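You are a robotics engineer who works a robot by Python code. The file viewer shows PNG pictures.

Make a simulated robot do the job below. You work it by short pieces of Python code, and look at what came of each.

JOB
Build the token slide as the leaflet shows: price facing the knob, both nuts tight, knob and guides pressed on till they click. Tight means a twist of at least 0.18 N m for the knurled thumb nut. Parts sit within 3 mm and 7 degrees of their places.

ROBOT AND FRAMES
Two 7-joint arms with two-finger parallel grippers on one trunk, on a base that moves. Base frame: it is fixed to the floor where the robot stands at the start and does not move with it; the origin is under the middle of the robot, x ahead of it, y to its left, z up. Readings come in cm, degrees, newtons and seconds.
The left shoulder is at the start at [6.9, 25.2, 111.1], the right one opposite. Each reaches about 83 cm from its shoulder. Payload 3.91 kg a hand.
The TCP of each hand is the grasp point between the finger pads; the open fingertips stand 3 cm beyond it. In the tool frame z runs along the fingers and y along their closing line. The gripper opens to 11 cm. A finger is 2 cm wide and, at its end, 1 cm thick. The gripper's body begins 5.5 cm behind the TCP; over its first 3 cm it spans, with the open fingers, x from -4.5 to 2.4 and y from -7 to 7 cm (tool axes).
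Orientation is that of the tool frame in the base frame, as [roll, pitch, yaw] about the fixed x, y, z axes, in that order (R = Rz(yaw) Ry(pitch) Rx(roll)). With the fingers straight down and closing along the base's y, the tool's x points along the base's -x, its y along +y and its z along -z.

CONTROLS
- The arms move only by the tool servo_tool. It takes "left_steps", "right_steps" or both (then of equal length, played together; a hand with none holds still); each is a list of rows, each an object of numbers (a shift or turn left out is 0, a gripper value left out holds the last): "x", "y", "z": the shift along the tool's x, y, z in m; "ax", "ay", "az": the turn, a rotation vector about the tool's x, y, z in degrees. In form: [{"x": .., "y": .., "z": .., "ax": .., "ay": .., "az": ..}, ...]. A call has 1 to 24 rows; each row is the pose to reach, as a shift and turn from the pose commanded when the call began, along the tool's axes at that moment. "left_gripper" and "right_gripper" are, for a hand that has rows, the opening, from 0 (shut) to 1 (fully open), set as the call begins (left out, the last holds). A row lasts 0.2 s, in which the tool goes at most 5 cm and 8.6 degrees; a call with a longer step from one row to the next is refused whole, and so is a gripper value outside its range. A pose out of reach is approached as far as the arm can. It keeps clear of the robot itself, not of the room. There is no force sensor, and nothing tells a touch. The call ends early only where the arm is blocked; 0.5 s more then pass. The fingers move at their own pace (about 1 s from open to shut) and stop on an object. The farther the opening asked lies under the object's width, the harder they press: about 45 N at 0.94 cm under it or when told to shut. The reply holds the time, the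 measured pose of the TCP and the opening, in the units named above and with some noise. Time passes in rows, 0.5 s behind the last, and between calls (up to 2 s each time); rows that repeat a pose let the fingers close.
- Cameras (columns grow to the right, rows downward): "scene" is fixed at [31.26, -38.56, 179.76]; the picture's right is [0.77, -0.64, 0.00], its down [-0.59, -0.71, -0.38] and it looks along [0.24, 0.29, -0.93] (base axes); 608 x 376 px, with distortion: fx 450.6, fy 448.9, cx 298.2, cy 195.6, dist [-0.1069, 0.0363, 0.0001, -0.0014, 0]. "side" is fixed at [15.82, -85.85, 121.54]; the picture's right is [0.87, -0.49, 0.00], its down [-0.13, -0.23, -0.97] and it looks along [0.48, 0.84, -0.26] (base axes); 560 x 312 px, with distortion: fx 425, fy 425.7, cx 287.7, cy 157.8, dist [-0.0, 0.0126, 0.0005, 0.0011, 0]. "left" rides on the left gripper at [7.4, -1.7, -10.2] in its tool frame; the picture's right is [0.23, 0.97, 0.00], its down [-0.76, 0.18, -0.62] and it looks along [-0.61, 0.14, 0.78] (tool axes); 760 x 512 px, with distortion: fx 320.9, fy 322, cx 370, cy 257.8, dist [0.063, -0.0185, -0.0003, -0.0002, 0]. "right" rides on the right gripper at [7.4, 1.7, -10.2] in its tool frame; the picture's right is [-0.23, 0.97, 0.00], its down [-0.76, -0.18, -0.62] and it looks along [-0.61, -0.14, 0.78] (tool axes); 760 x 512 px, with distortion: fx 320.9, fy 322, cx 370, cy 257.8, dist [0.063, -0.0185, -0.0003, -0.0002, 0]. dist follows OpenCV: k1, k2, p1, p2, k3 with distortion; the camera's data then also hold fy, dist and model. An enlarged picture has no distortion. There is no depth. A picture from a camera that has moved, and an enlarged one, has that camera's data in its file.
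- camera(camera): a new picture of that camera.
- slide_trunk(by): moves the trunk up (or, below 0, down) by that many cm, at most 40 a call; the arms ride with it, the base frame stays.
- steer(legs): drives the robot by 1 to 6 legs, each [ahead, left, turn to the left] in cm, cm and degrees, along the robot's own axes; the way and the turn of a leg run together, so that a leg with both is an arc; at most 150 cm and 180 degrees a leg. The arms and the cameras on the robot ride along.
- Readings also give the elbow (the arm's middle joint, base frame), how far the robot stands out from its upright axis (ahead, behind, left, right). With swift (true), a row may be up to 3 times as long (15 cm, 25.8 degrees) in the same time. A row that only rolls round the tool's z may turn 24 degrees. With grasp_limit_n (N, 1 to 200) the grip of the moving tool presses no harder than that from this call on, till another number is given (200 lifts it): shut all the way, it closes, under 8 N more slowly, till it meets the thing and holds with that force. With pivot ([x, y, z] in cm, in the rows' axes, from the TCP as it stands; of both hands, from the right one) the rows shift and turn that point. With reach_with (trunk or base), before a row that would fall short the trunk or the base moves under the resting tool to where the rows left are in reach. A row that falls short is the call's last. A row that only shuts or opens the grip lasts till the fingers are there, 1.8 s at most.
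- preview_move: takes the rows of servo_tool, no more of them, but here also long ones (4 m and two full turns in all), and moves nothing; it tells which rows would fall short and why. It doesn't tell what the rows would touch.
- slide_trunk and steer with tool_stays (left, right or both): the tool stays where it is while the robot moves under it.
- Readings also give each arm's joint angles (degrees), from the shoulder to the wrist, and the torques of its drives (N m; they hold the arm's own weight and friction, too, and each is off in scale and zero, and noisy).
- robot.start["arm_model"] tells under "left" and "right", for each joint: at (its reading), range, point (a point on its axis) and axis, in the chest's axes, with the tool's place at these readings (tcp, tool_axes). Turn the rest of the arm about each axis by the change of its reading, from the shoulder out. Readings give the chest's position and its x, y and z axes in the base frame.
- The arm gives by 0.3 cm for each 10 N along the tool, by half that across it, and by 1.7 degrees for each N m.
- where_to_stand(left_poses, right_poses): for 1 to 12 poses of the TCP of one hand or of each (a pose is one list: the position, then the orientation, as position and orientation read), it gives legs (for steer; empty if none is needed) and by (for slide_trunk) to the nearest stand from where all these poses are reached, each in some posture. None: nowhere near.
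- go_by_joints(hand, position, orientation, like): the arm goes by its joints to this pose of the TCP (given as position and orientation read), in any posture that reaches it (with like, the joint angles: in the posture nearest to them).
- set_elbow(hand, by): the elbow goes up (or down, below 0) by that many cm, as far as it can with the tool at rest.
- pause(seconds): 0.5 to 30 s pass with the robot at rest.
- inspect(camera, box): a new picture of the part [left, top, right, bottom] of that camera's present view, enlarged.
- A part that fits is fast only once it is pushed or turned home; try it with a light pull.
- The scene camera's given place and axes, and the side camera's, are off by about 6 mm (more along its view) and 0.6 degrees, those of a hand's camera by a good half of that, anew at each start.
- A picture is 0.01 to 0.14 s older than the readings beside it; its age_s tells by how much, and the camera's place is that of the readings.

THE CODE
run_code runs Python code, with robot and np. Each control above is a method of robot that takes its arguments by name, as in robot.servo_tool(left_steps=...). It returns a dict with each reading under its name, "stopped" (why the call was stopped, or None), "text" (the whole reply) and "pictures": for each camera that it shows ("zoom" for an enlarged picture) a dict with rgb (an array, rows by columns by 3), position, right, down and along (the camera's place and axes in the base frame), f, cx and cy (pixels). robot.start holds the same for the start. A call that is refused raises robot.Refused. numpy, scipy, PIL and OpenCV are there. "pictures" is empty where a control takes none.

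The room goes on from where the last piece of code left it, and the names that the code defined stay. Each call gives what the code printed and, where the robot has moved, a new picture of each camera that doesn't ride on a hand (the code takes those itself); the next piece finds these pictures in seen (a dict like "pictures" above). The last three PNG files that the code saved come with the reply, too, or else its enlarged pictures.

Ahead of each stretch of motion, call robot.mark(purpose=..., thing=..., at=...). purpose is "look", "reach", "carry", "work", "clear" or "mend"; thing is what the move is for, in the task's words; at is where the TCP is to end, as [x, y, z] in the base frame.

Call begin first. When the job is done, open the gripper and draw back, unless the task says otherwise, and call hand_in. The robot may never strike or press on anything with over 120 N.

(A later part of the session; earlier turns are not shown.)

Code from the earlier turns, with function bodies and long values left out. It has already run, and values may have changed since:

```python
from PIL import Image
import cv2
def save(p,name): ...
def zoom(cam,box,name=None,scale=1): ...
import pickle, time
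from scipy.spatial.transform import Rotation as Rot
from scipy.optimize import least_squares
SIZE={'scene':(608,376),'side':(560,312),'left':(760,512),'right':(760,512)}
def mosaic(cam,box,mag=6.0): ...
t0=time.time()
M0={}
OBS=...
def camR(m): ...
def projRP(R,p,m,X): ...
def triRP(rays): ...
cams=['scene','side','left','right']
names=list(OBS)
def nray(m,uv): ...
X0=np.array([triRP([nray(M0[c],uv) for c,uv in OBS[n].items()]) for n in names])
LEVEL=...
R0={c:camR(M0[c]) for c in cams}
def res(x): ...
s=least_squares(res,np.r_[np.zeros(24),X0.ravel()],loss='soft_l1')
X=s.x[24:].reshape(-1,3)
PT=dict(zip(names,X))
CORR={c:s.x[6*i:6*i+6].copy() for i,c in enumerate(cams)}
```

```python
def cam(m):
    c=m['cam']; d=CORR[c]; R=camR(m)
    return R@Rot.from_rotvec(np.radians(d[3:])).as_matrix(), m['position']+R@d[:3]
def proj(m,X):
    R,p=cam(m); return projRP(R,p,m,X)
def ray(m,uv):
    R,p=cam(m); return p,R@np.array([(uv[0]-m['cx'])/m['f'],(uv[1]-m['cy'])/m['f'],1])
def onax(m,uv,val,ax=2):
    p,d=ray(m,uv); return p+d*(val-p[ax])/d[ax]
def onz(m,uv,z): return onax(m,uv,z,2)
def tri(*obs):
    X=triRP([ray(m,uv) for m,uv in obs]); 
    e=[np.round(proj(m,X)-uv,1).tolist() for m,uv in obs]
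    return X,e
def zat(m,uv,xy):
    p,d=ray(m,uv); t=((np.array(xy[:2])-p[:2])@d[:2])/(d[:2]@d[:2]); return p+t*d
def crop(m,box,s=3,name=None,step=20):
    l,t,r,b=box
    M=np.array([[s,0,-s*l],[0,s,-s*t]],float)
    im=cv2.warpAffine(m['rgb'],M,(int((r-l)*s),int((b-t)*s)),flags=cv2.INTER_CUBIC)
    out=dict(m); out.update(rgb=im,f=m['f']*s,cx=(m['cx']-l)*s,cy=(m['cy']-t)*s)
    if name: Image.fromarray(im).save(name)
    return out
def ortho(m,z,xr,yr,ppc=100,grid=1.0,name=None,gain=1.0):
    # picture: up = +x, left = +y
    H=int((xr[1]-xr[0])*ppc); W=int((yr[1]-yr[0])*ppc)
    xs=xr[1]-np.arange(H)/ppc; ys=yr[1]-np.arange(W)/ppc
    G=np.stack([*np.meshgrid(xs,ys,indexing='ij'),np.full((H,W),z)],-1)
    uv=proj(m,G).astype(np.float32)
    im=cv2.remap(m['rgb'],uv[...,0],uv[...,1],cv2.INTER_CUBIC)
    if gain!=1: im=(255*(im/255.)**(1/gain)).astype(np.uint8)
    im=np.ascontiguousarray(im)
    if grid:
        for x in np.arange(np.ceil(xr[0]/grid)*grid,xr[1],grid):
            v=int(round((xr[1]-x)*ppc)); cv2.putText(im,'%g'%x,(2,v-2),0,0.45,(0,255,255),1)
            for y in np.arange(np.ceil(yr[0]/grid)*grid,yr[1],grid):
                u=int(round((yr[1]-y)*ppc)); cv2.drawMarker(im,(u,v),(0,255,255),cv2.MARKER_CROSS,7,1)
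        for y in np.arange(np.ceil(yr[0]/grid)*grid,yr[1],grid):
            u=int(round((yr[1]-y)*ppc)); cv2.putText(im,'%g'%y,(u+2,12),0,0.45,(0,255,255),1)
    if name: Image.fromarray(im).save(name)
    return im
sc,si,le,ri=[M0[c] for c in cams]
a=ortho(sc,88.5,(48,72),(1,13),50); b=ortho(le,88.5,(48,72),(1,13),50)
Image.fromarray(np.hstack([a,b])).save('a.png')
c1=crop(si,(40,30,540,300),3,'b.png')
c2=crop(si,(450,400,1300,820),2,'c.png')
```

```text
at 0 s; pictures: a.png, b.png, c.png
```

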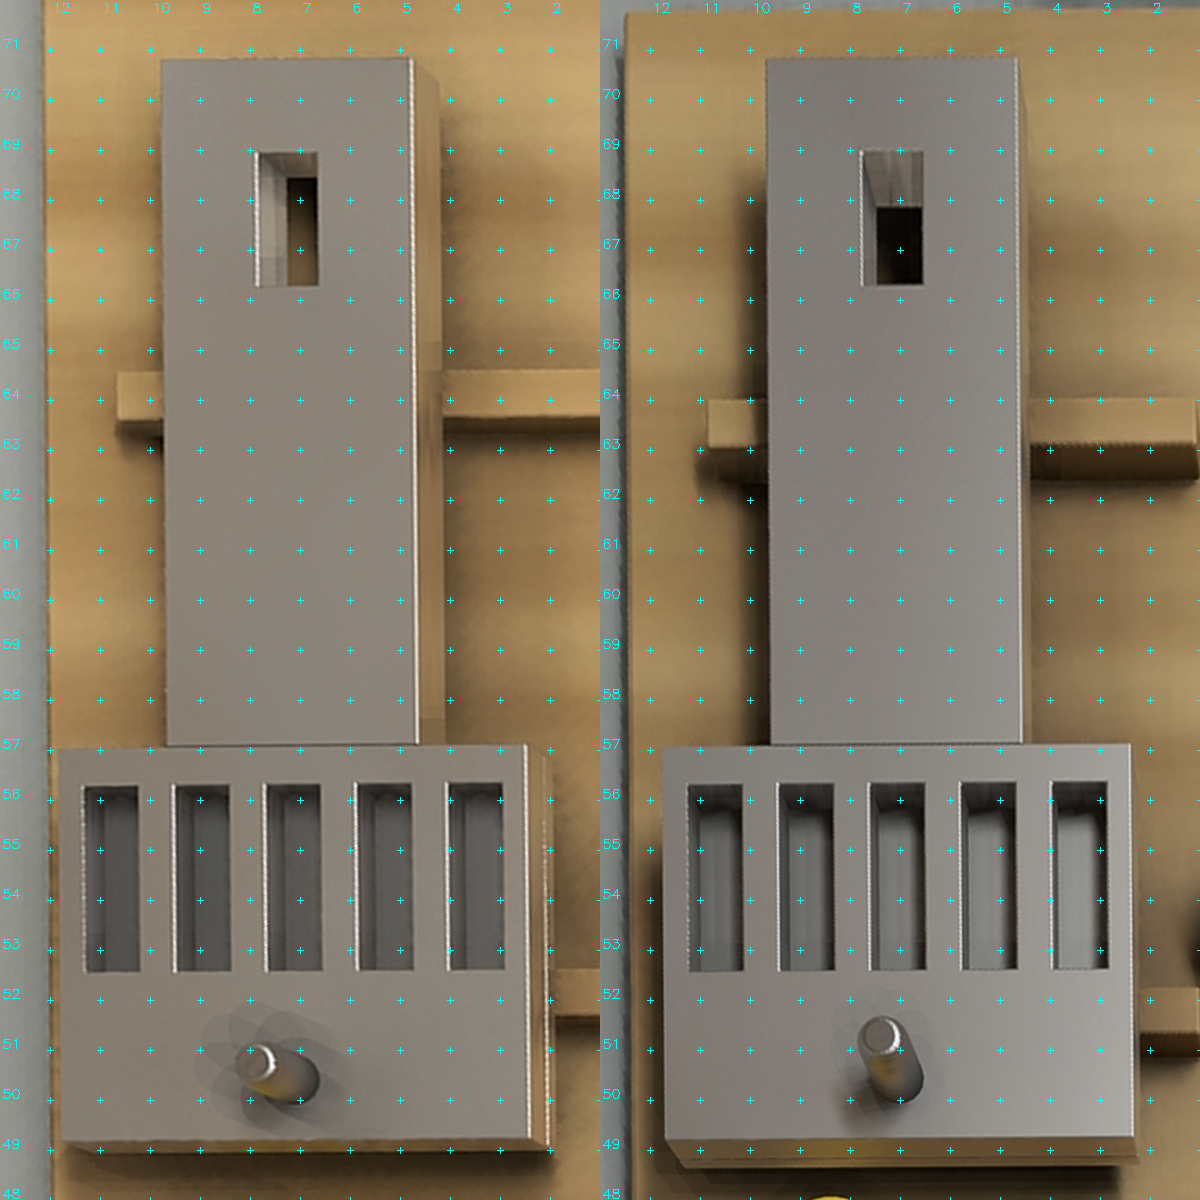

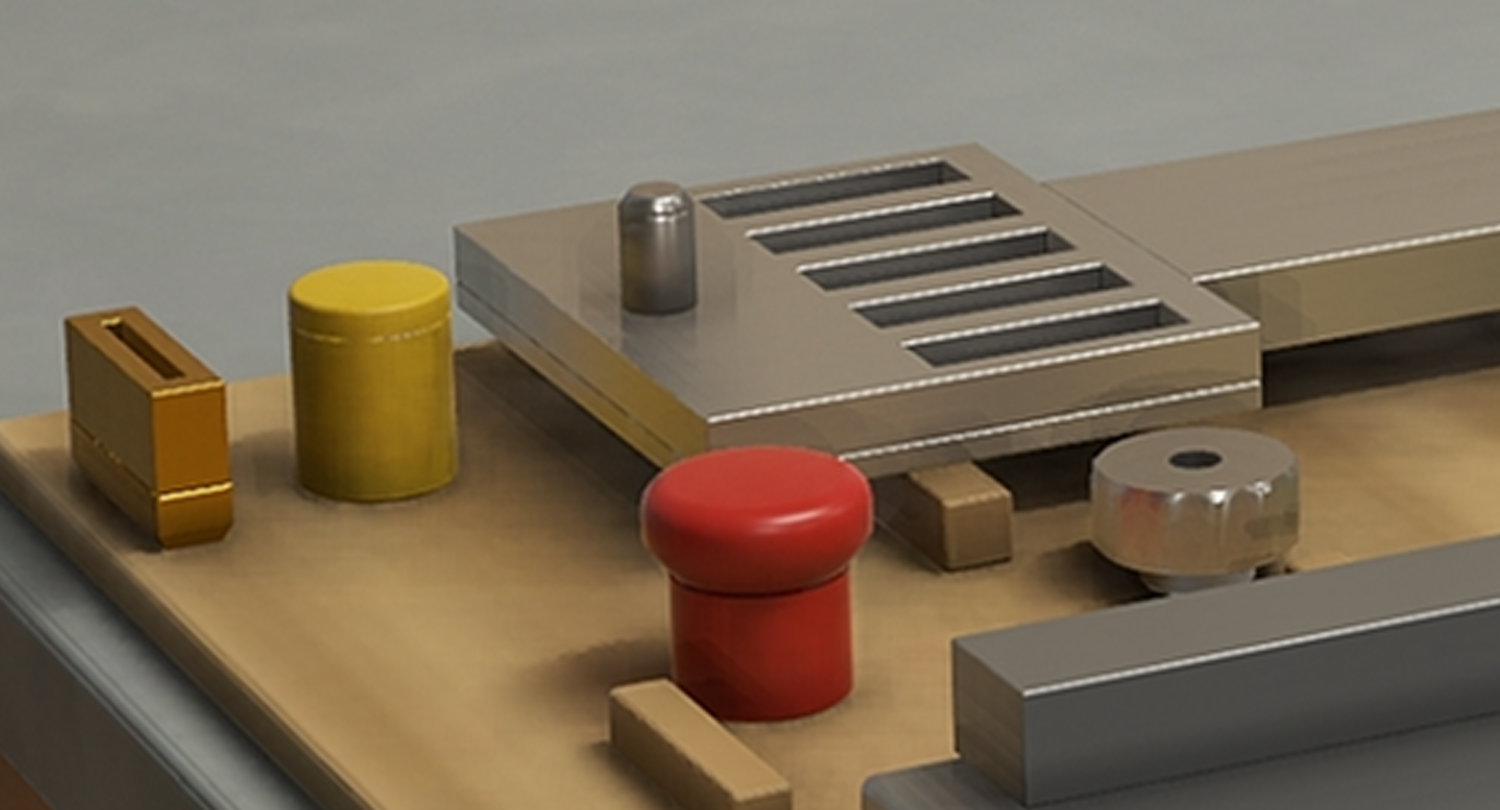

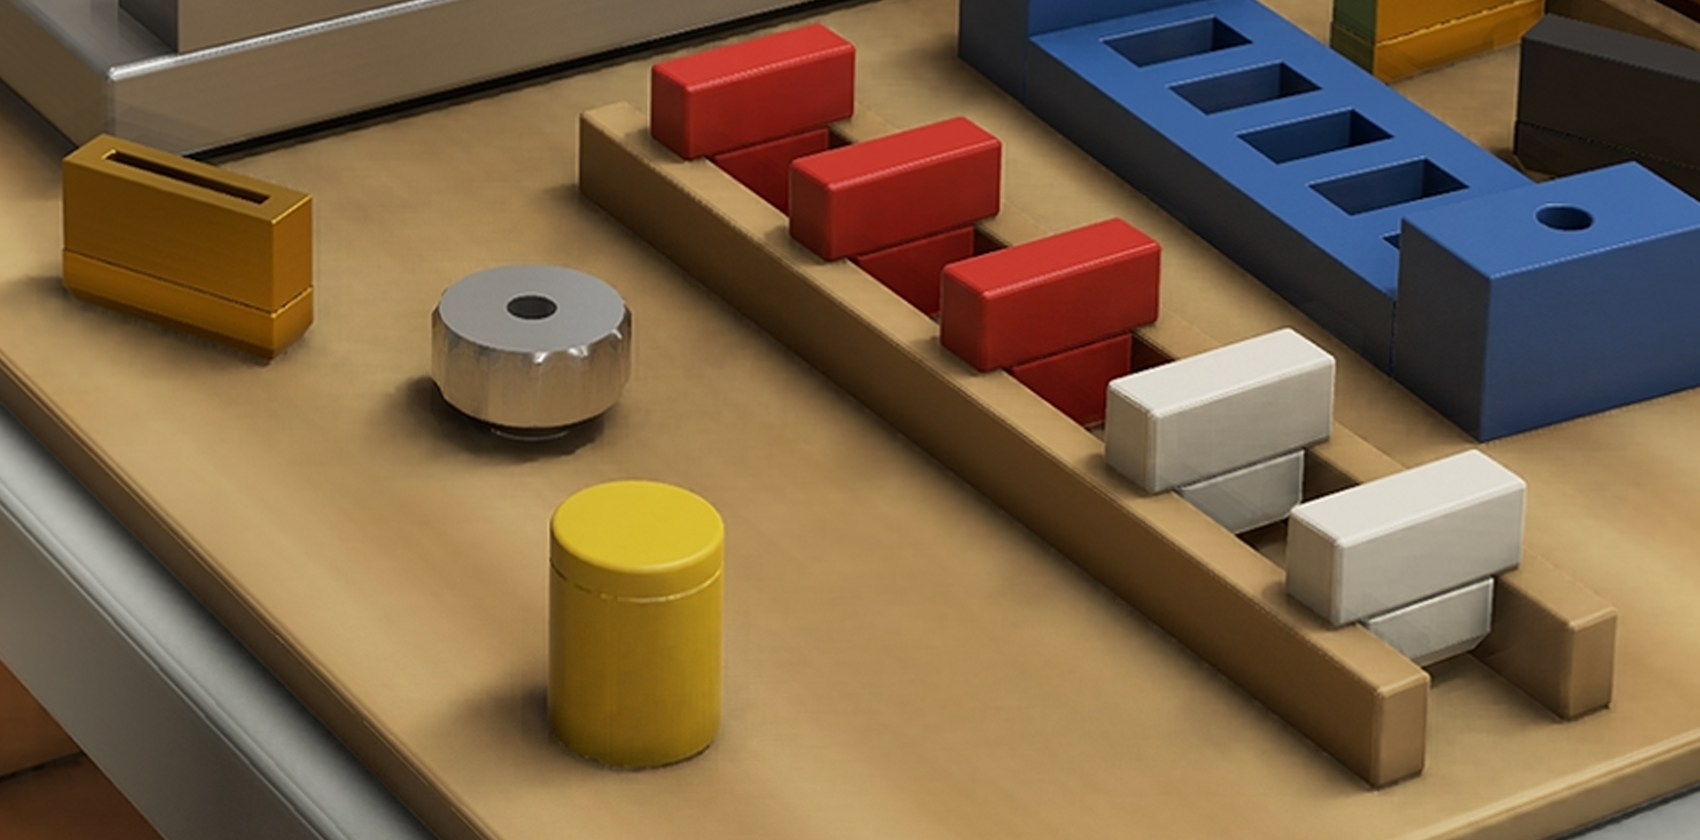

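```python
c3=crop(si,(900,270,1640,640),2.4,'a.png')
a=ortho(sc,88.8,(52,72),(-44,-23),60,name='b.png')
a=ortho(sc,89.72,(45,72),(-24,-8),55,name='c.png')
print('slide bottom',zat(c1,(1262,408),PT['shFR']),zat(c1,(1258,383),PT['shFR']),zat(c1,(1258,325),PT['shFR']))
print('rail bottom',zat(c1,(1028,803),PT['rLni']),zat(c1,(1025,692),PT['rLni']))
for n,ob in dict(
 g1a=[(sc,(125,480)),(le,(2145,588)),(si,(85,133))], g1b=[(sc,(108,492)),(le,(2136,624)),(si,(62,136))],
).items(): print(n,tri(*ob))
print('knob',tri((sc,(396.5,627)),(le,(1668.5,675)),(si,(292.5,191))))
```

```text
slide bottom [57.113  2.44  87.32 ] [57.07   2.46  87.674] [57.081  2.454 88.488]
rail bottom [ 47.702 -11.331  88.416] [ 47.7   -11.331  89.745]
g1a (array([43.934, 10.426, 88.332]), [[-4.5, 5.4], [-6.4, 22.8], [-7.7, 3.9]])
g1b (array([43.598, 10.372, 88.627]), [[4.8, -4.0], [6.9, -21.0], [7.1, -4.4]])
knob (array([48.345, -1.617, 89.035]), [[-0.5, 0.3], [-0.5, 1.7], [-0.5, 0.5]])
at 0 s; pictures: a.png, b.png, c.png
```

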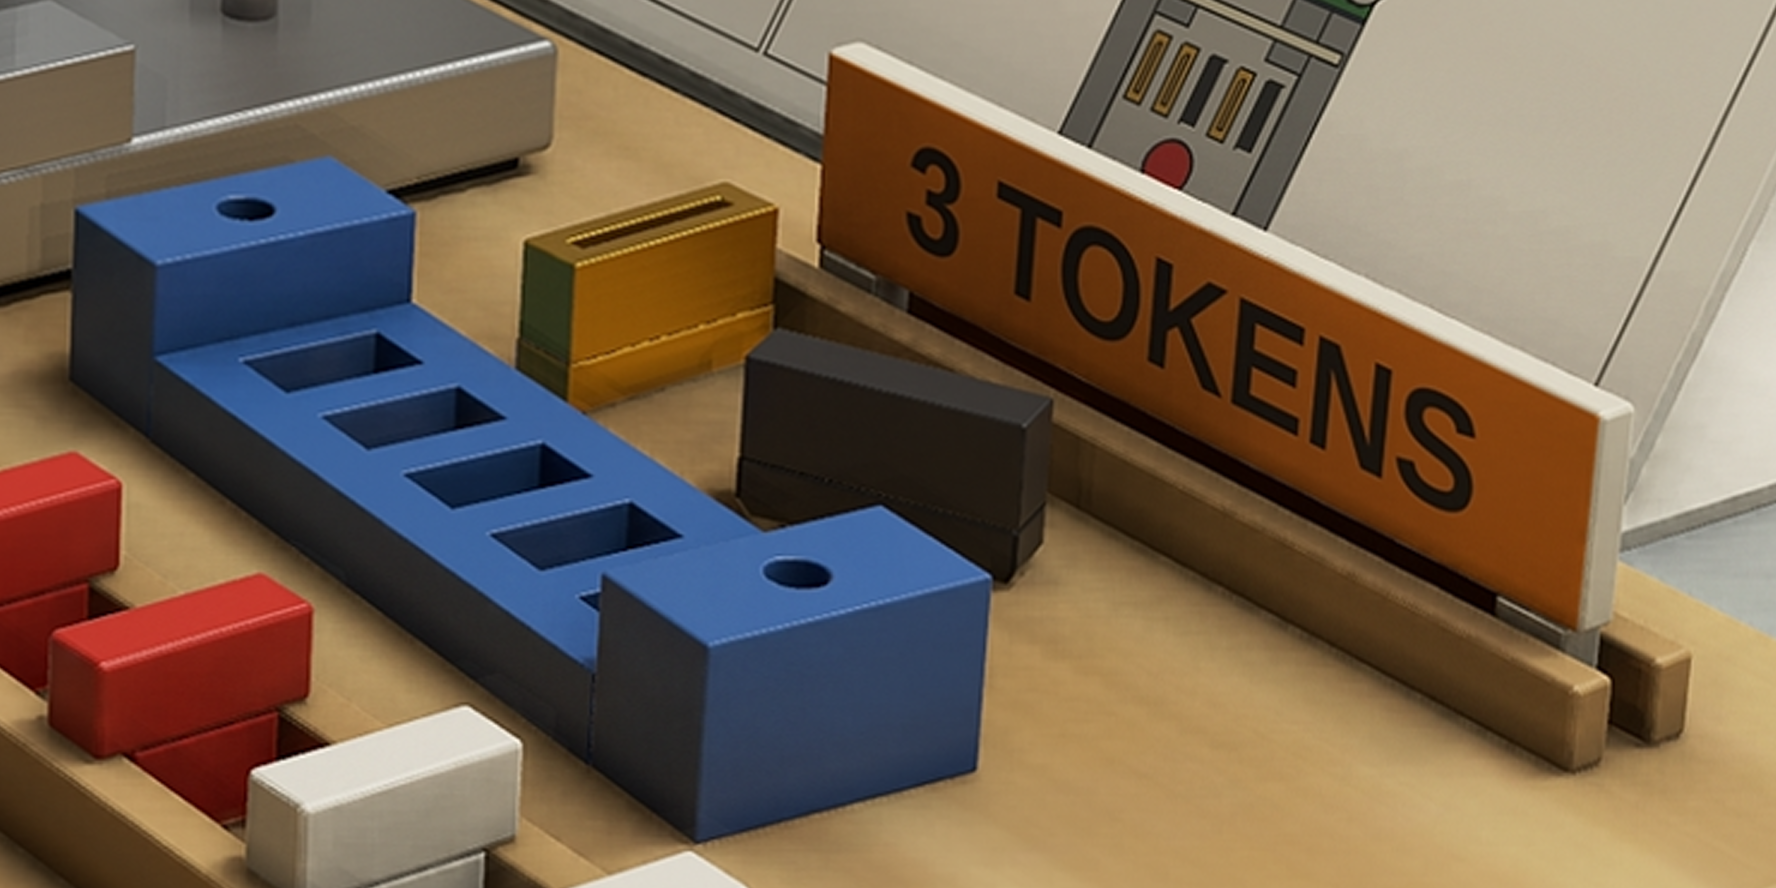

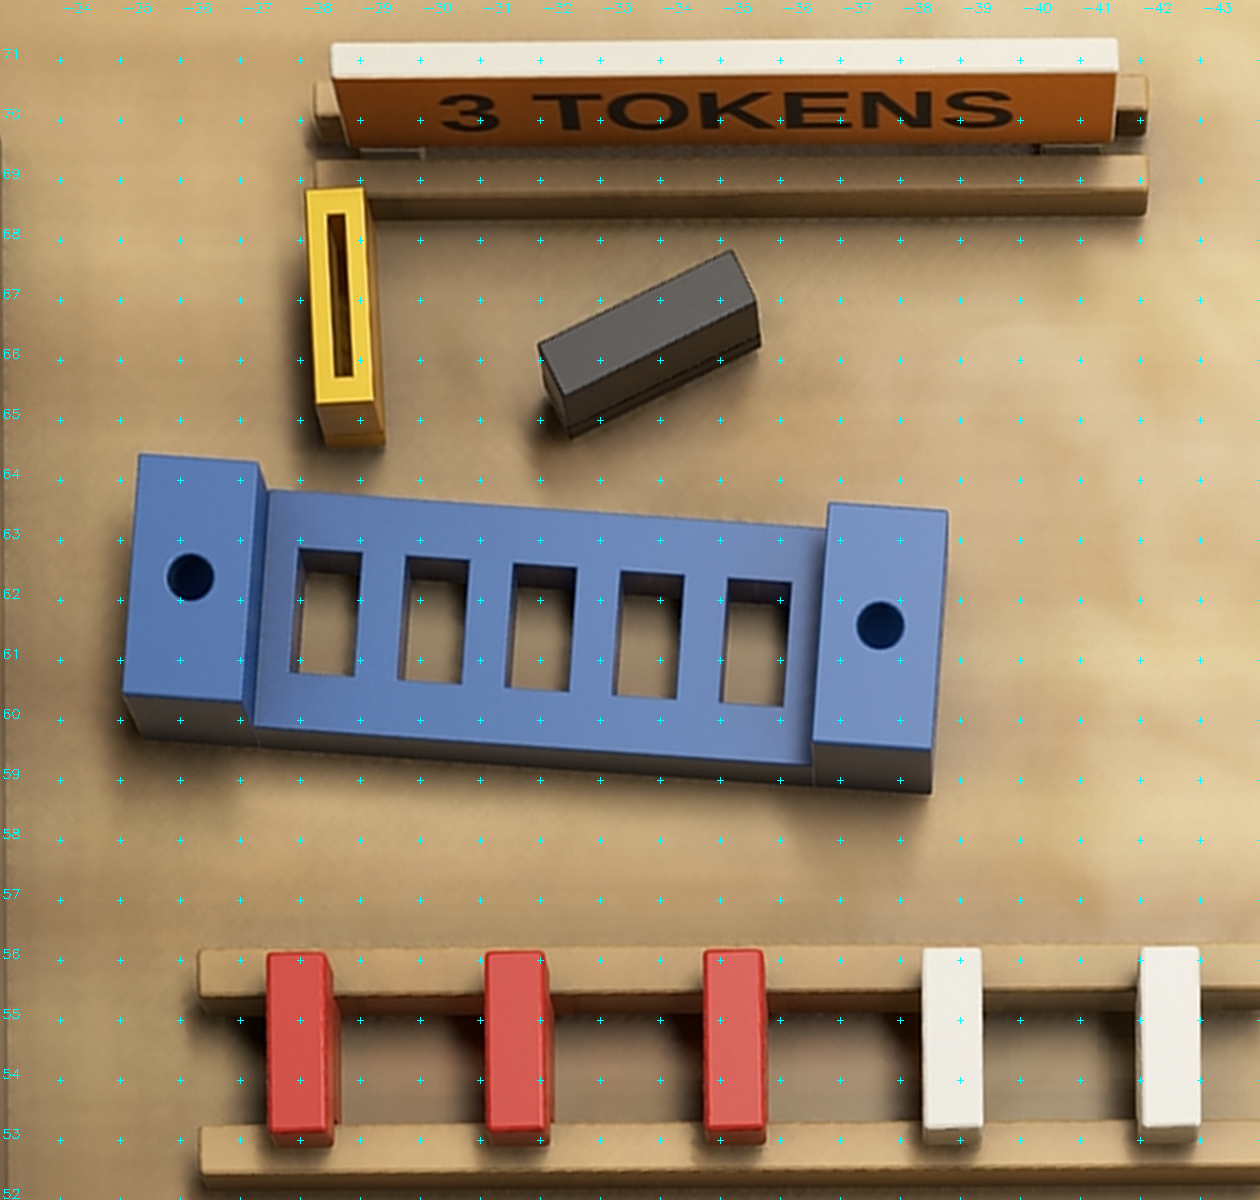

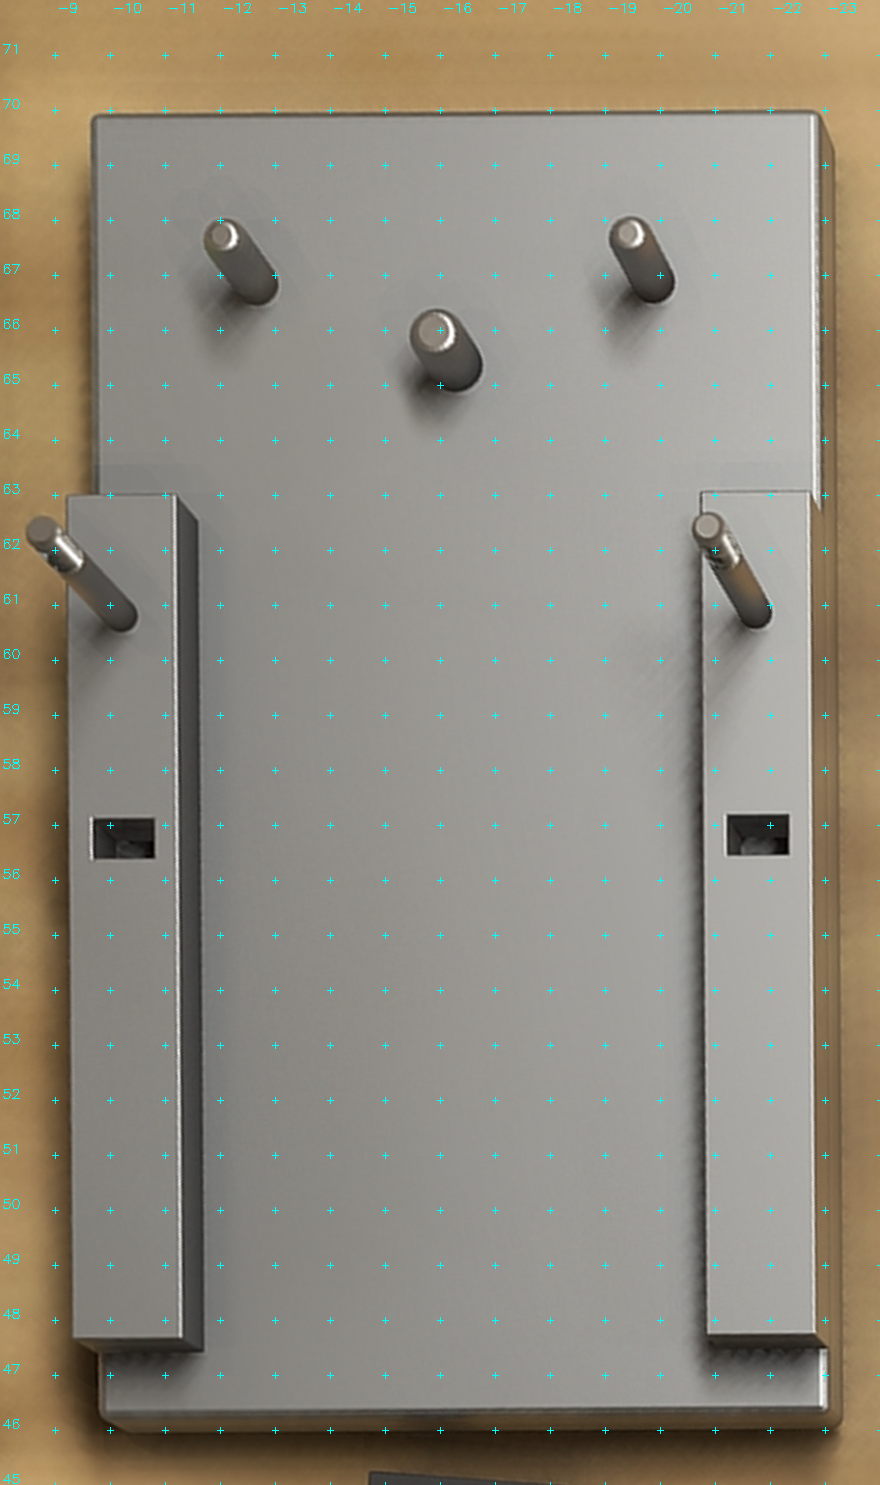

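```python
c=crop(sc,(1350,550,1580,780),5,'a.png')
c_=crop(si,(1330,140,1530,370),5,'b.png')
z6=zoom('side',[375,120,415,142],'c.png',2)
```

```text
at 0 s; pictures: a.png, b.png, c.png
```

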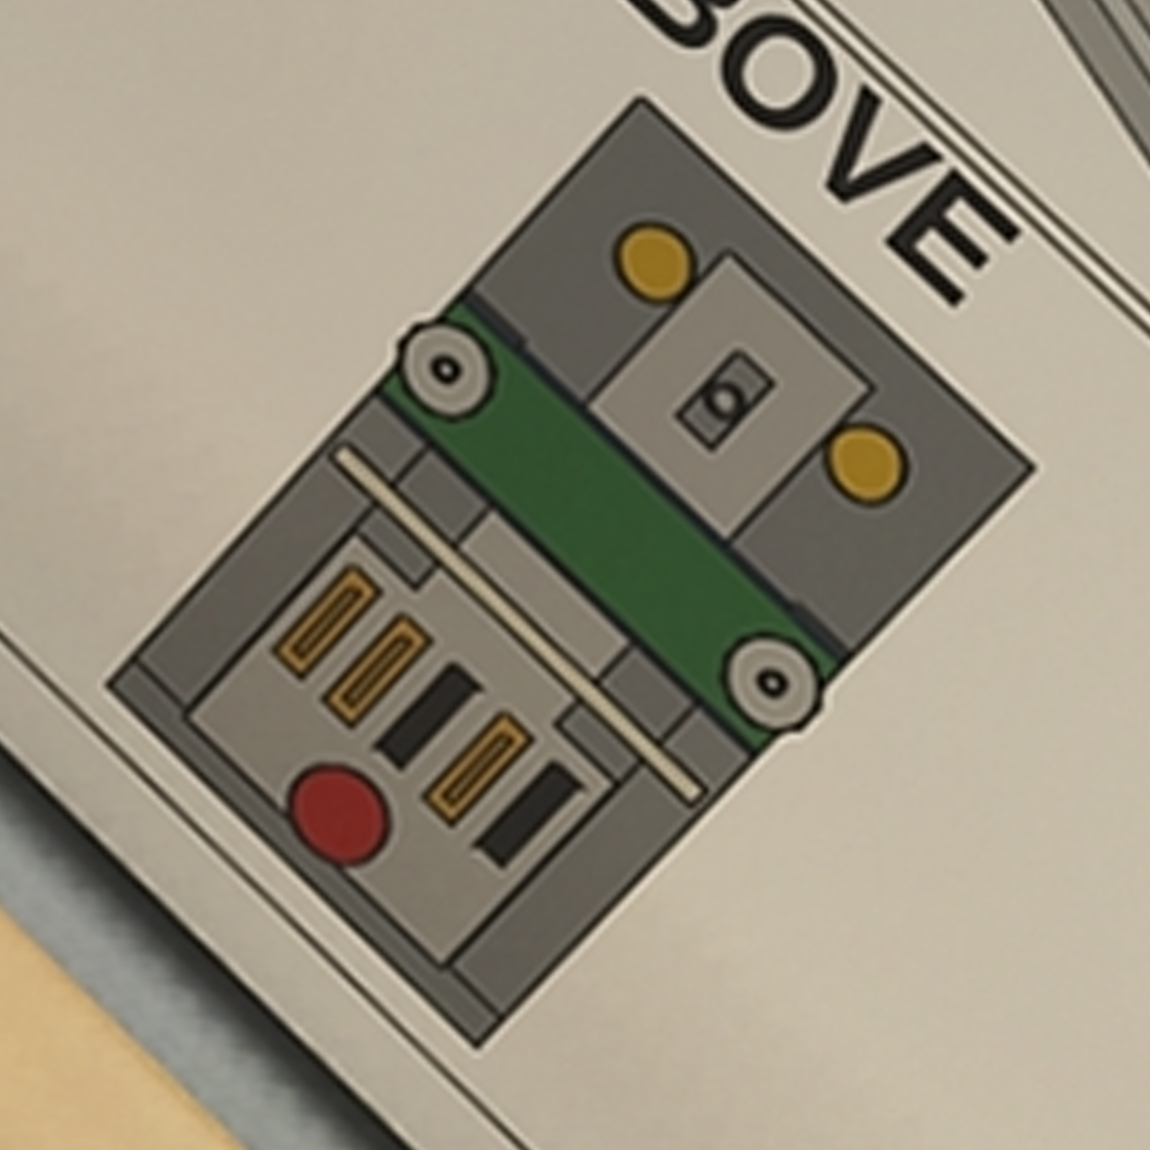

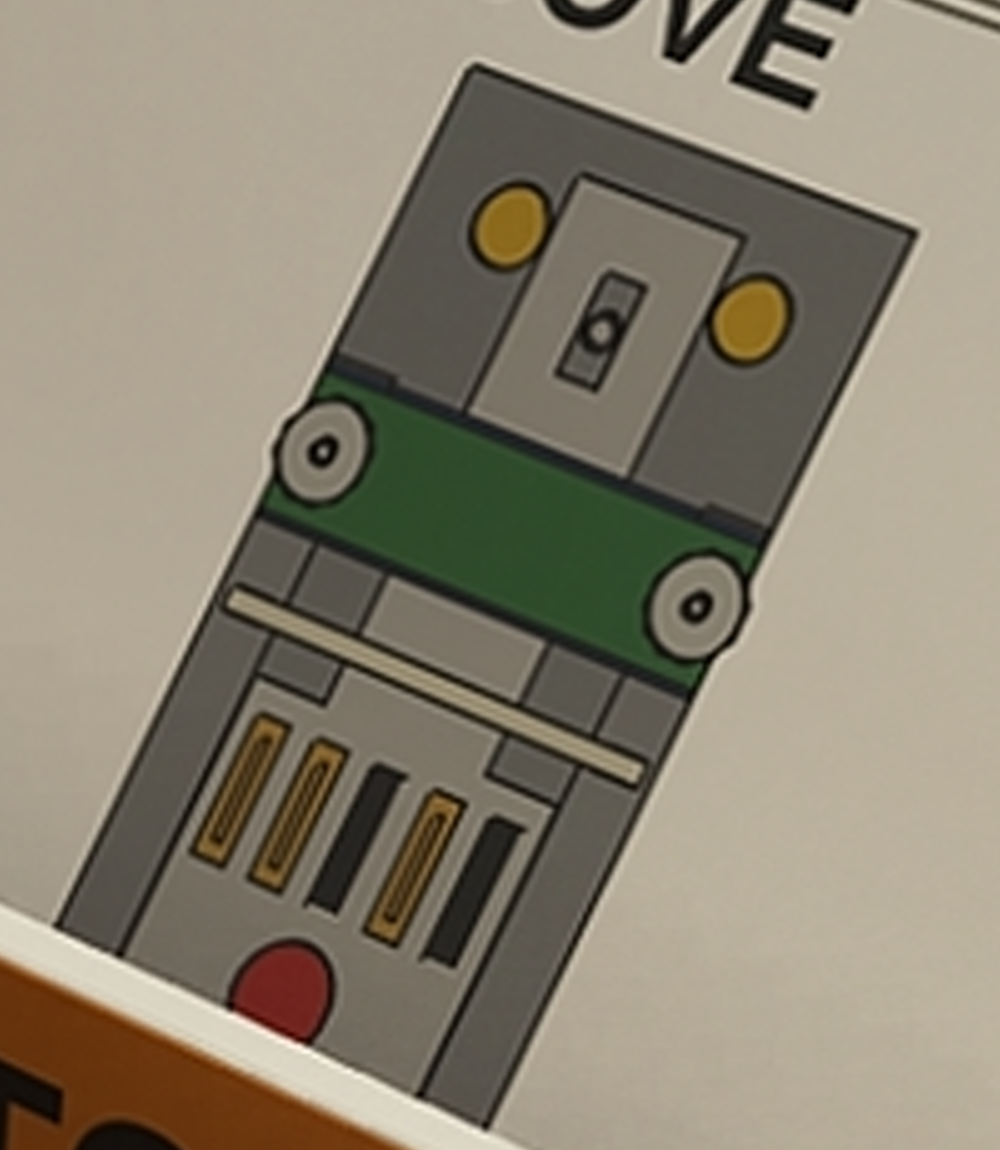

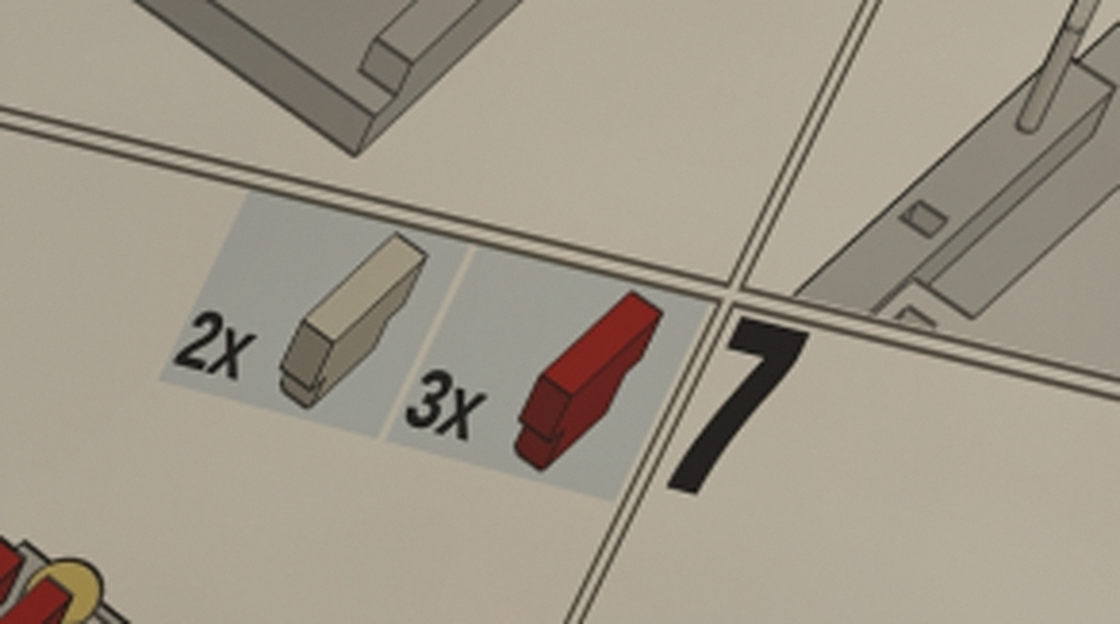

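```python
def show(n,*ob):
    X,e=tri(*ob); print(n,X.round(2),e); return X
show('leaflet BL',(sc,(811,165)),(si,(808,112)),(le,(1717,1305)))
z1=zoom('scene',[320,0,560,230]); z1['cam']='scene'
z2=zoom('side',[310,65,515,235]); z2['cam']='side'
show('leaflet TR',(z1,(488,222)),(z2,(463,51)))
show('leaflet TL',(z1,(217,5)),(z2,(187,24)))
print(onz(sc,(1555,899),85.7))
show('price top L near',(sc,(1318,782)),(c3,(832,52)))
show('price top R near',(sc,(1581,1043)),(c3,(1602,420)))
show('gold3 near right',(sc,(1224,884)),(c3,(575,264)))
show('gold3 far right',(sc,(1290,821)),(c3,(777,207)))
show('dog1 near right',(sc,(966,1076)),(c2,(686,93)),(le,(653,630)))
show('dog5 near right',(sc,(1251,1396)),(c2,(1337,545)),(le,(43,506)))
X=onz(sc,(1081,935),87.6); print(X, zat(c3,(156,358),PT['brNLt']+[-.14,-2,0]))
for hand in ['left','right']:
    for poses in [[[59,7,91,180,0,180],[57.5,-16,92,180,0,180],[67.4,-12.3,93,180,0,180],[44,9,90,180,0,90],[60.8,-10.3,97,180,0,180],[66,-4.4,90,180,0,180]] if hand=='left' else [[46,-38.7,91,180,0,180],[67.5,-19.5,93,180,0,180],[69.5,-35,93,180,0,-90],[54.5,-42.5,91,180,0,-90],[60.8,-21.7,97,180,0,180],[60.8,-12.4,94,180,0,-90]]]:
        r=robot.where_to_stand(**{hand+'_poses':poses}); print(hand,r['text'])
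        globals()['P'+hand]=poses
print(robot.where_to_stand(left_poses=Pleft,right_poses=Pright)['text'])
print(robot.where_to_stand(right_poses=Pleft+Pright)['text'])
```

```text
leaflet BL [75.37  5.03 86.  ] [[0.0, 1.7], [0.3, -0.1], [1.1, 1.3]]
leaflet TR [ 90.7  -37.4  112.27] [[-0.9, 0.0], [1.0, -0.4]]
leaflet TL [ 90.22   5.36 111.89] [[-0.9, 0.2], [0.8, -0.2]]
[ 75.6   -37.313  85.7  ]
price top L near [ 70.06 -28.75  90.42] [[-0.4, 0.1], [1.1, -0.2]]
price top R near [ 70.17 -41.57  90.38] [[-0.7, 0.0], [2.1, -0.4]]
gold3 near right [ 65.43 -29.16  88.52] [[0.5, -0.1], [-1.5, 0.3]]
gold3 far right [ 69.03 -28.97  88.5 ] [[0.4, -0.0], [-1.0, 0.2]]
dog1 near right [ 53.23 -28.39  88.8 ] [[-0.0, 0.2], [3.4, -2.9], [1.1, -2.0]]
dog5 near right [ 53.21 -42.88  88.83] [[2.7, 0.5], [-4.8, -2.3], [2.0, -0.9]]
[ 60.349 -27.067  87.6  ] [ 60.306 -27.124  87.529]
left legs: [[15.0, -30.0, 0.0]]
by: 0.0
right legs: [[15.0, 0.0, 0.0]]
by: 0.0
legs: [[15.0, -15.0, 0.0]]
by: 10.0
legs: [[15.0, 0.0, 0.0]]
by: 0.0
at 0 s; pictures: scene, side, 088_zoom.png, 089_zoom.png
```

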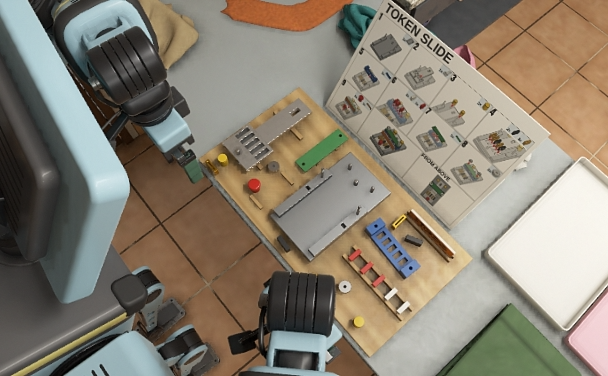

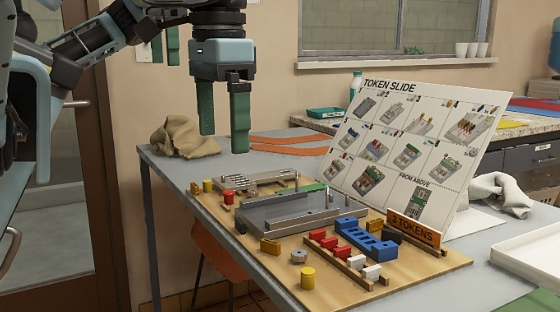

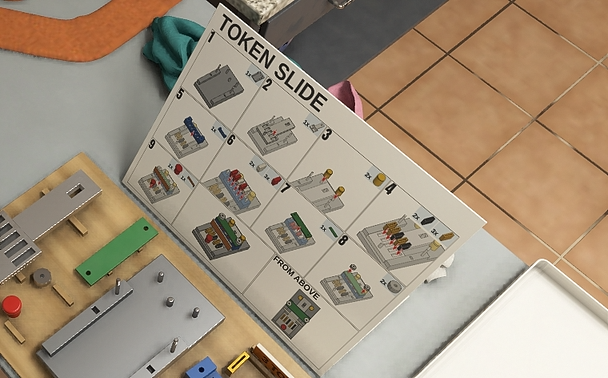

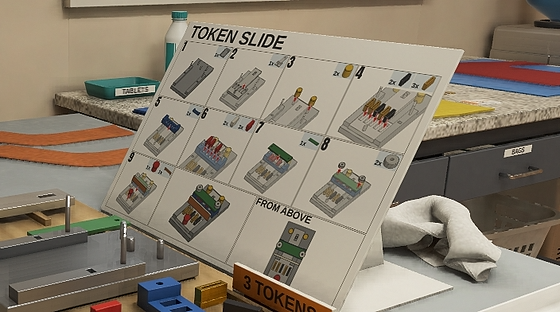

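```python
def rayD(p,uv):
    K=np.array([[p['f'],0,p['cx']],[0,p['fy'],p['cy']],[0,0,1]])
    n=cv2.undistortPoints(np.array([[uv]],float),K,np.array(p['dist'],float))[0,0]
    return p['position'],camR(p)@np.r_[n,1]
def onzD(p,uv,z):
    o,d=rayD(p,uv); return o+d*(z-o[2])/d[2]
pl=robot.camera(camera='left')['pictures']['left']; pr=robot.camera(camera='right')['pictures']['right']; ps=robot.start['pictures']['scene']
print('chair leg',onzD(pl,(449,129),0),onzD(pr,(601,55),0),onzD(pl,(559,152),0),'table legs',onzD(pl,(549,99),0),onzD(pr,(221,101),0))
print('table edge',onzD(pl,(300,88),85.6),onzD(pr,(400,143),85.6))
print('wheel',onzD(ps,(218,355),3),onzD(ps,(183,310),3),'body',onzD(ps,(128,258),30),onzD(ps,(128,258),60),onzD(ps,(128,258),85))
AM=robot.start['arm_model']
def fk(hand,q,cp,ca):
    m=AM[hand]; R=np.eye(3); t=np.zeros(3); pts=[]
    for i in range(7):
        p=np.array(m['point'][i]); a=np.array(m['axis'][i]); pts.append(R@p+t)
        Ri=Rot.from_rotvec(a/np.linalg.norm(a)*np.radians(q[i]-m['at'][i])).as_matrix()
        t=t+R@(p-Ri@p); R=R@Ri
    C=np.array(ca).T
    return np.array(cp)+C@(R@np.array(m['tcp'])+t), C@R@np.array(m['tool_axes']).T, np.array(pts)@C.T+cp
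S=robot.start
print(fk('right',S['right_joint angles'],S['chest position'],S['chest axes']))
def Rdown(yaw): return Rot.from_euler('xyz',[180,0,yaw],degrees=True).as_matrix()
def ik(hand,P,R,q0,cp,ca):
    rg=np.array(AM[hand]['range']); mid=rg.mean(1); hw=(rg[:,1]-rg[:,0])/2
    def f(q):
        p,Rr,_=fk(hand,q,cp,ca)
        return np.r_[(p-P)*3,np.degrees(Rot.from_matrix(R.T@Rr).as_rotvec())*2,(q-q0)*0.002,((q-mid)/hw)**5*0.3]
    s=least_squares(f,np.clip(q0,rg[:,0]+1,rg[:,1]-1),bounds=(rg[:,0],rg[:,1])); return s.x,np.linalg.norm(s.fun[:6])
TP=[([59.3,7,91],180),([57.5,-16,92],180),([46.8,8.2,90],180),([67.4,-12.3,93],180),([45.9,-38.7,90],180),([44,8.6,90],180),([52.6,-12.4,93],270),([52.6,-12.4,93],90),([67.2,-28.6,90],270),([54.7,-42.5,91],270),([60.8,-10.3,97],180),([66,-4.4,90],270),([70.4,-35,92],270)]
for st in [(10,0),(14,0),(14,8)]:
    print(st)
    for P,yaw in TP:
        q,e=ik('right',np.array(P),Rdown(yaw),np.array(S['right_joint angles']),np.array(S['chest position'])+[st[0],st[1],0],S['chest axes']); print('  ',P,yaw,q.round(0),round(e,2))
```

```text
chair leg [61.08  36.905  0.   ] [60.172 35.717  0.   ] [60.027 83.443  0.   ] table legs [43.523 68.351  0.   ] [ 44.101 -87.512   0.   ]
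table edge [39.741 -8.62  85.6  ] [ 40.933 -30.924  85.6  ]
wheel [ 12.649 -13.924   3.   ] [12.047  8.264  3.   ] body [10.157 27.818 30.   ] [14.384 14.521 60.   ] [17.907  3.441 85.   ]
(array([ 35.425, -32.832, 111.349]), array([[-1.   , -0.   ,  0.002],
       [-0.   ,  1.   ,  0.   ],
       [-0.002,  0.   , -1.   ]]), array([[  6.89 , -18.16 , 111.111],
       [  6.89 , -25.16 , 111.111],
       [  7.582, -33.714, 116.219],
       [ 11.93 , -52.852, 129.127],
       [ 20.596, -47.575, 130.757],
       [ 35.39 , -32.831, 130.346],
       [ 35.4  , -32.831, 124.845]]))
(10, 0)
   [59.3, 7, 91] 180 [-63. 147.  90. 113. -93.  79. -99.] 50.07
   [57.5, -16, 92] 180 [ -44.  143.   68.  110.  -81.   75. -111.] 0.0
   [46.8, 8.2, 90] 180 [-66. 147.  90. 128. -96.  80. -85.] 48.71
   [67.4, -12.3, 93] 180 [ -60.  147.   90.   92.  -89.   88. -121.] 12.08
   [45.9, -38.7, 90] 180 [   7.  106.    9.  131.  -87.   71. -135.] 0.0
   [44, 8.6, 90] 180 [-66. 147.  90. 131. -96.  80. -82.] 49.93
   [52.6, -12.4, 93] 270 [ -55.  147.   84.  126.  -90.   86. -172.] 17.54
   [52.6, -12.4, 93] 90 [-44. 146.  72. 119. -81.  77.  -9.] 0.0
   [67.2, -28.6, 90] 270 [ -23.  147.   21.  122. -112.   33. -172.] 51.85
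   [54.7, -42.5, 91] 270 [  -6.  147.  -20.  127. -135.    4. -172.] 38.93
   [60.8, -10.3, 97] 180 [ -55.  147.   90.  103.  -84.   90. -110.] 7.9
   [66, -4.4, 90] 270 [ -57.  147.   79.  118. -100.   76. -172.] 47.13
   [70.4, -35, 92] 270 [ -18.  147.    6.  117. -121.   18. -172.] 60.5
(14, 0)
   [59.3, 7, 91] 180 [-63. 147.  90. 118. -93.  79. -95.] 47.68
   [57.5, -16, 92] 180 [ -41.  141.   67.  119.  -81.   73. -104.] 0.0
   [46.8, 8.2, 90] 180 [-66. 147.  90. 133. -96.  80. -80.] 49.04
   [67.4, -12.3, 93] 180 [ -60.  147.   90.   98.  -89.   89. -115.] 6.13
   [45.9, -38.7, 90] 180 [  -6.   85.   33.  138.  -95.   91. -135.] 0.0
   [44, 8.6, 90] 180 [-66. 147.  89. 136. -96.  80. -77.] 50.87
   [52.6, -12.4, 93] 270 [ -60.  145.   90.  130.  -90.   91. -172.] 9.65
   [52.6, -12.4, 93] 90 [-43. 145.  72. 127. -82.  75.  -2.] 0.0
   [67.2, -28.6, 90] 270 [ -21.  147.   20.  127. -111.   34. -172.] 45.62
   [54.7, -42.5, 91] 270 [  -3.  147.  -23.  131. -136.    5. -172.] 34.15
   [60.8, -10.3, 97] 180 [ -54.  147.   90.  109.  -83.   91. -104.] 3.81
   [66, -4.4, 90] 270 [ -58.  147.   82.  120.  -99.   78. -172.] 39.17
   [70.4, -35, 92] 270 [ -15.  147.    4.  122. -121.   20. -172.] 54.78
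(14, 8)
   [59.3, 7, 91] 180 [-63. 147.  90. 116. -92.  84. -97.] 26.57
   [57.5, -16, 92] 180 [ -30.  131.   52.  121.  -79.   68. -116.] 0.0
   [46.8, 8.2, 90] 180 [-66. 147.  90. 134. -95.  85. -79.] 27.58
   [67.4, -12.3, 93] 180 [ -43.  142.   67.   97.  -77.   76. -125.] 0.0
   [45.9, -38.7, 90] 180 [  42.  115.  -34.  129.  -82.   60. -153.] 0.0
   [44, 8.6, 90] 180 [-66. 147.  90. 137. -96.  84. -76.] 29.54
   [52.6, -12.4, 93] 270 [ -31.  140.   56.  140.  -90.   67. -172.] 20.12
   [52.6, -12.4, 93] 90 [-29. 133.  56. 131. -80.  69. -14.] 0.0
   [67.2, -28.6, 90] 270 [ -15.  147.   -1.  123. -124.   16. -172.] 48.13
   [54.7, -42.5, 91] 270 [  -7.  147.  -34.  107. -164.  -26. -150.] 25.22
   [60.8, -10.3, 97] 180 [ -35.  140.   67.  112.  -74.   78. -114.] 0.0
   [66, -4.4, 90] 270 [ -50.  147.   71.  121.  -98.   73. -172.] 35.65
   [70.4, -35, 92] 270 [ -20.  147.  -15.   86. -164.  -37. -138.] 44.82
at 0 s; pictures: none, as the robot has not moved
```

```python
def ikm(hand,P,R,q0,cp,ca,w=1.0):
    rg=np.array(AM[hand]['range']); 
    def f(q):
        p,Rr,_=fk(hand,q,cp,ca); mg=np.minimum(q-rg[:,0],rg[:,1]-q)
        return np.r_[(p-P)*3,np.degrees(Rot.from_matrix(R.T@Rr).as_rotvec())*2,(q-q0)*0.001,w*np.exp(-mg/12)]
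    s=least_squares(f,np.clip(q0,rg[:,0]+1,rg[:,1]-1),bounds=(rg[:,0],rg[:,1]),max_nfev=40); q=s.x
    return q,np.linalg.norm(s.fun[:6]),np.minimum(q-rg[:,0],rg[:,1]-q).min()
TP=[([59.3,7,91],180),([59.3,7,99],180),([57.5,-16,92],180),([44,8.6,90],180),([67.4,-12.3,93],180),([45.9,-38.7,90],180),([52.6,-12.4,93],90),([67.2,-28.6,90],90),([54.7,-42.5,91],90),([60.8,-10.3,100],180),([66,-4.4,90],90),([70.4,-35,92],90)]
t0=time.time()
for st in [(12,17),(12,24)]:
    print(st)
    for P,yaw in TP:
        cp=np.array(S['chest position'])+[st[0],st[1],0]
        q,e,mg=ikm('right',np.array(P),Rdown(yaw),np.array(S['right_joint angles']),cp,S['chest axes']); 
        q2,e2,mg2=ikm('right',np.array(P),Rdown(yaw),np.array([144,15,68,94,-60,90,-100]),cp,S['chest axes']); 
        print('  ',P,yaw,q.round(0),round(e,1),round(mg),'|',q2.round(0),round(e2,1),round(mg2))
print(time.time()-t0)
```

```text
(12, 17)
   [59.3, 7, 91] 180 [ -62.  147.   90.  109.  -91.   88. -104.] 4.8 0 | [ 126.   29. -101.  106.  -86.   81. -104.] 0.0 34
   [59.3, 7, 99] 180 [ -51.  147.   90.  108.  -81.   91. -105.] 5.3 0 | [ 136.   29. -100.  105.  -76.   85. -106.] 0.0 30
   [57.5, -16, 92] 180 [ -22.  123.   41.  115.  -78.   69. -133.] 0.0 24 | [ 116.   66.  -87.  115.  -91.   91. -131.] 0.0 24
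   [44, 8.6, 90] 180 [-65. 147.  89. 136. -95.  89. -77.] 4.8 0 | [ 126.   28. -101.  135.  -91.   80.  -74.] 0.0 9
   [67.4, -12.3, 93] 180 [ -44.  133.   67.   92.  -79.   79. -138.] 0.0 14 | [ 123.   49.  -94.   92.  -87.   89. -137.] 0.0 26
   [45.9, -38.7, 90] 180 [ -41.   78.   70.  112.  -94.   91. -170.] 0.0 2 | [135.  -2. 107. 112.  81.  70.  74.] 0.0 21
   [52.6, -12.4, 93] 90 [-18. 123.  40. 127. -79.  68. -32.] 0.0 17 | [ 168.  -23.  147.  125.   61.   46. -156.] 9.8 0
   [67.2, -28.6, 90] 90 [-37. 124.  49.  81. -73.  72. -73.] 0.0 23 | [ 141.   -8.  128.   81.   60.   62. -149.] 0.0 15
   [54.7, -42.5, 91] 90 [  7. 105.   5.  90. -75.  73. -89.] 0.0 42 | [ 157.   17.  133.   90.   38.   48. -160.] 0.0 12
   [60.8, -10.3, 100] 180 [ -29.  129.   63.  108.  -72.   82. -129.] 0.1 18 | [ 140.   53. -103.  108.  -77.   90. -127.] 0.0 25
   [66, -4.4, 90] 90 [-51. 140.  72.  96. -83.  78. -36.] 0.0 7 | [ 150.  -23.  147.   85.   52.   59. -126.] 17.9 0
   [70.4, -35, 92] 90 [-34. 132.  34.  62. -56.  71. -91.] 0.0 15 | [ 134.    2.  118.   62.   62.   74. -145.] 0.0 25
(12, 24)
   [59.3, 7, 91] 180 [ -50.  140.   74.  111.  -85.   79. -110.] 0.0 7 | [ 123.   41.  -97.  111.  -89.   85. -110.] 0.0 30
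   [59.3, 7, 99] 180 [ -44.  140.   81.  110.  -77.   88. -112.] 0.0 7 | [ 137.   40. -101.  110.  -77.   87. -112.] 0.0 28
   [57.5, -16, 92] 180 [ -15.  116.   32.  111.  -77.   70. -145.] 0.0 27 | [ 117.   73.  -87.  111.  -91.   91. -143.] 0.0 24
   [44, 8.6, 90] 180 [-48. 138.  72. 141. -91.  77. -82.] 0.0 3 | [ 125.   44. -101.  141.  -93.   82.  -83.] 0.0 3
   [67.4, -12.3, 93] 180 [ -40.  128.   61.   89.  -77.   78. -148.] 0.0 19 | [ 128.   55. -101.   89.  -85.   86. -146.] 0.0 26
   [45.9, -38.7, 90] 180 [ -66.   79.   90.  105.  -93.   86. -172.] 12.0 0 | [128.   9. 101.  99.  82.  76.  75.] 0.0 32
   [52.6, -12.4, 93] 90 [ -8. 113.  30. 124. -80.  72. -45.] 0.0 20 | [ 165.  -20.  141.  124.   61.   46. -161.] 0.1 3
   [67.2, -28.6, 90] 90 [-33. 124.  39.  71. -65.  70. -86.] 0.0 23 | [ 137.    2.  123.   71.   60.   67. -151.] 0.0 21
   [54.7, -42.5, 91] 90 [  -2.  106.   10.   74.  -70.   73. -103.] 0.0 41 | [ 153.   27.  132.   74.   33.   55. -159.] 0.0 13
   [60.8, -10.3, 100] 180 [ -18.  125.   47.  105.  -69.   79. -141.] 0.0 22 | [ 141.   61. -104.  105.  -79.   92. -137.] 0.0 23
   [66, -4.4, 90] 90 [-45. 133.  64.  96. -80.  75. -44.] 0.0 14 | [ 153.  -23.  147.   95.   54.   52. -133.] 1.9 0
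   [70.4, -35, 92] 90 [ -41.  132.   38.   44.  -54.   76. -105.] 0.0 15 | [ 129.   14.  114.   44.   64.   79. -144.] 0.0 28
10.362623691558838
at 0 s; pictures: none, as the robot has not moved
```

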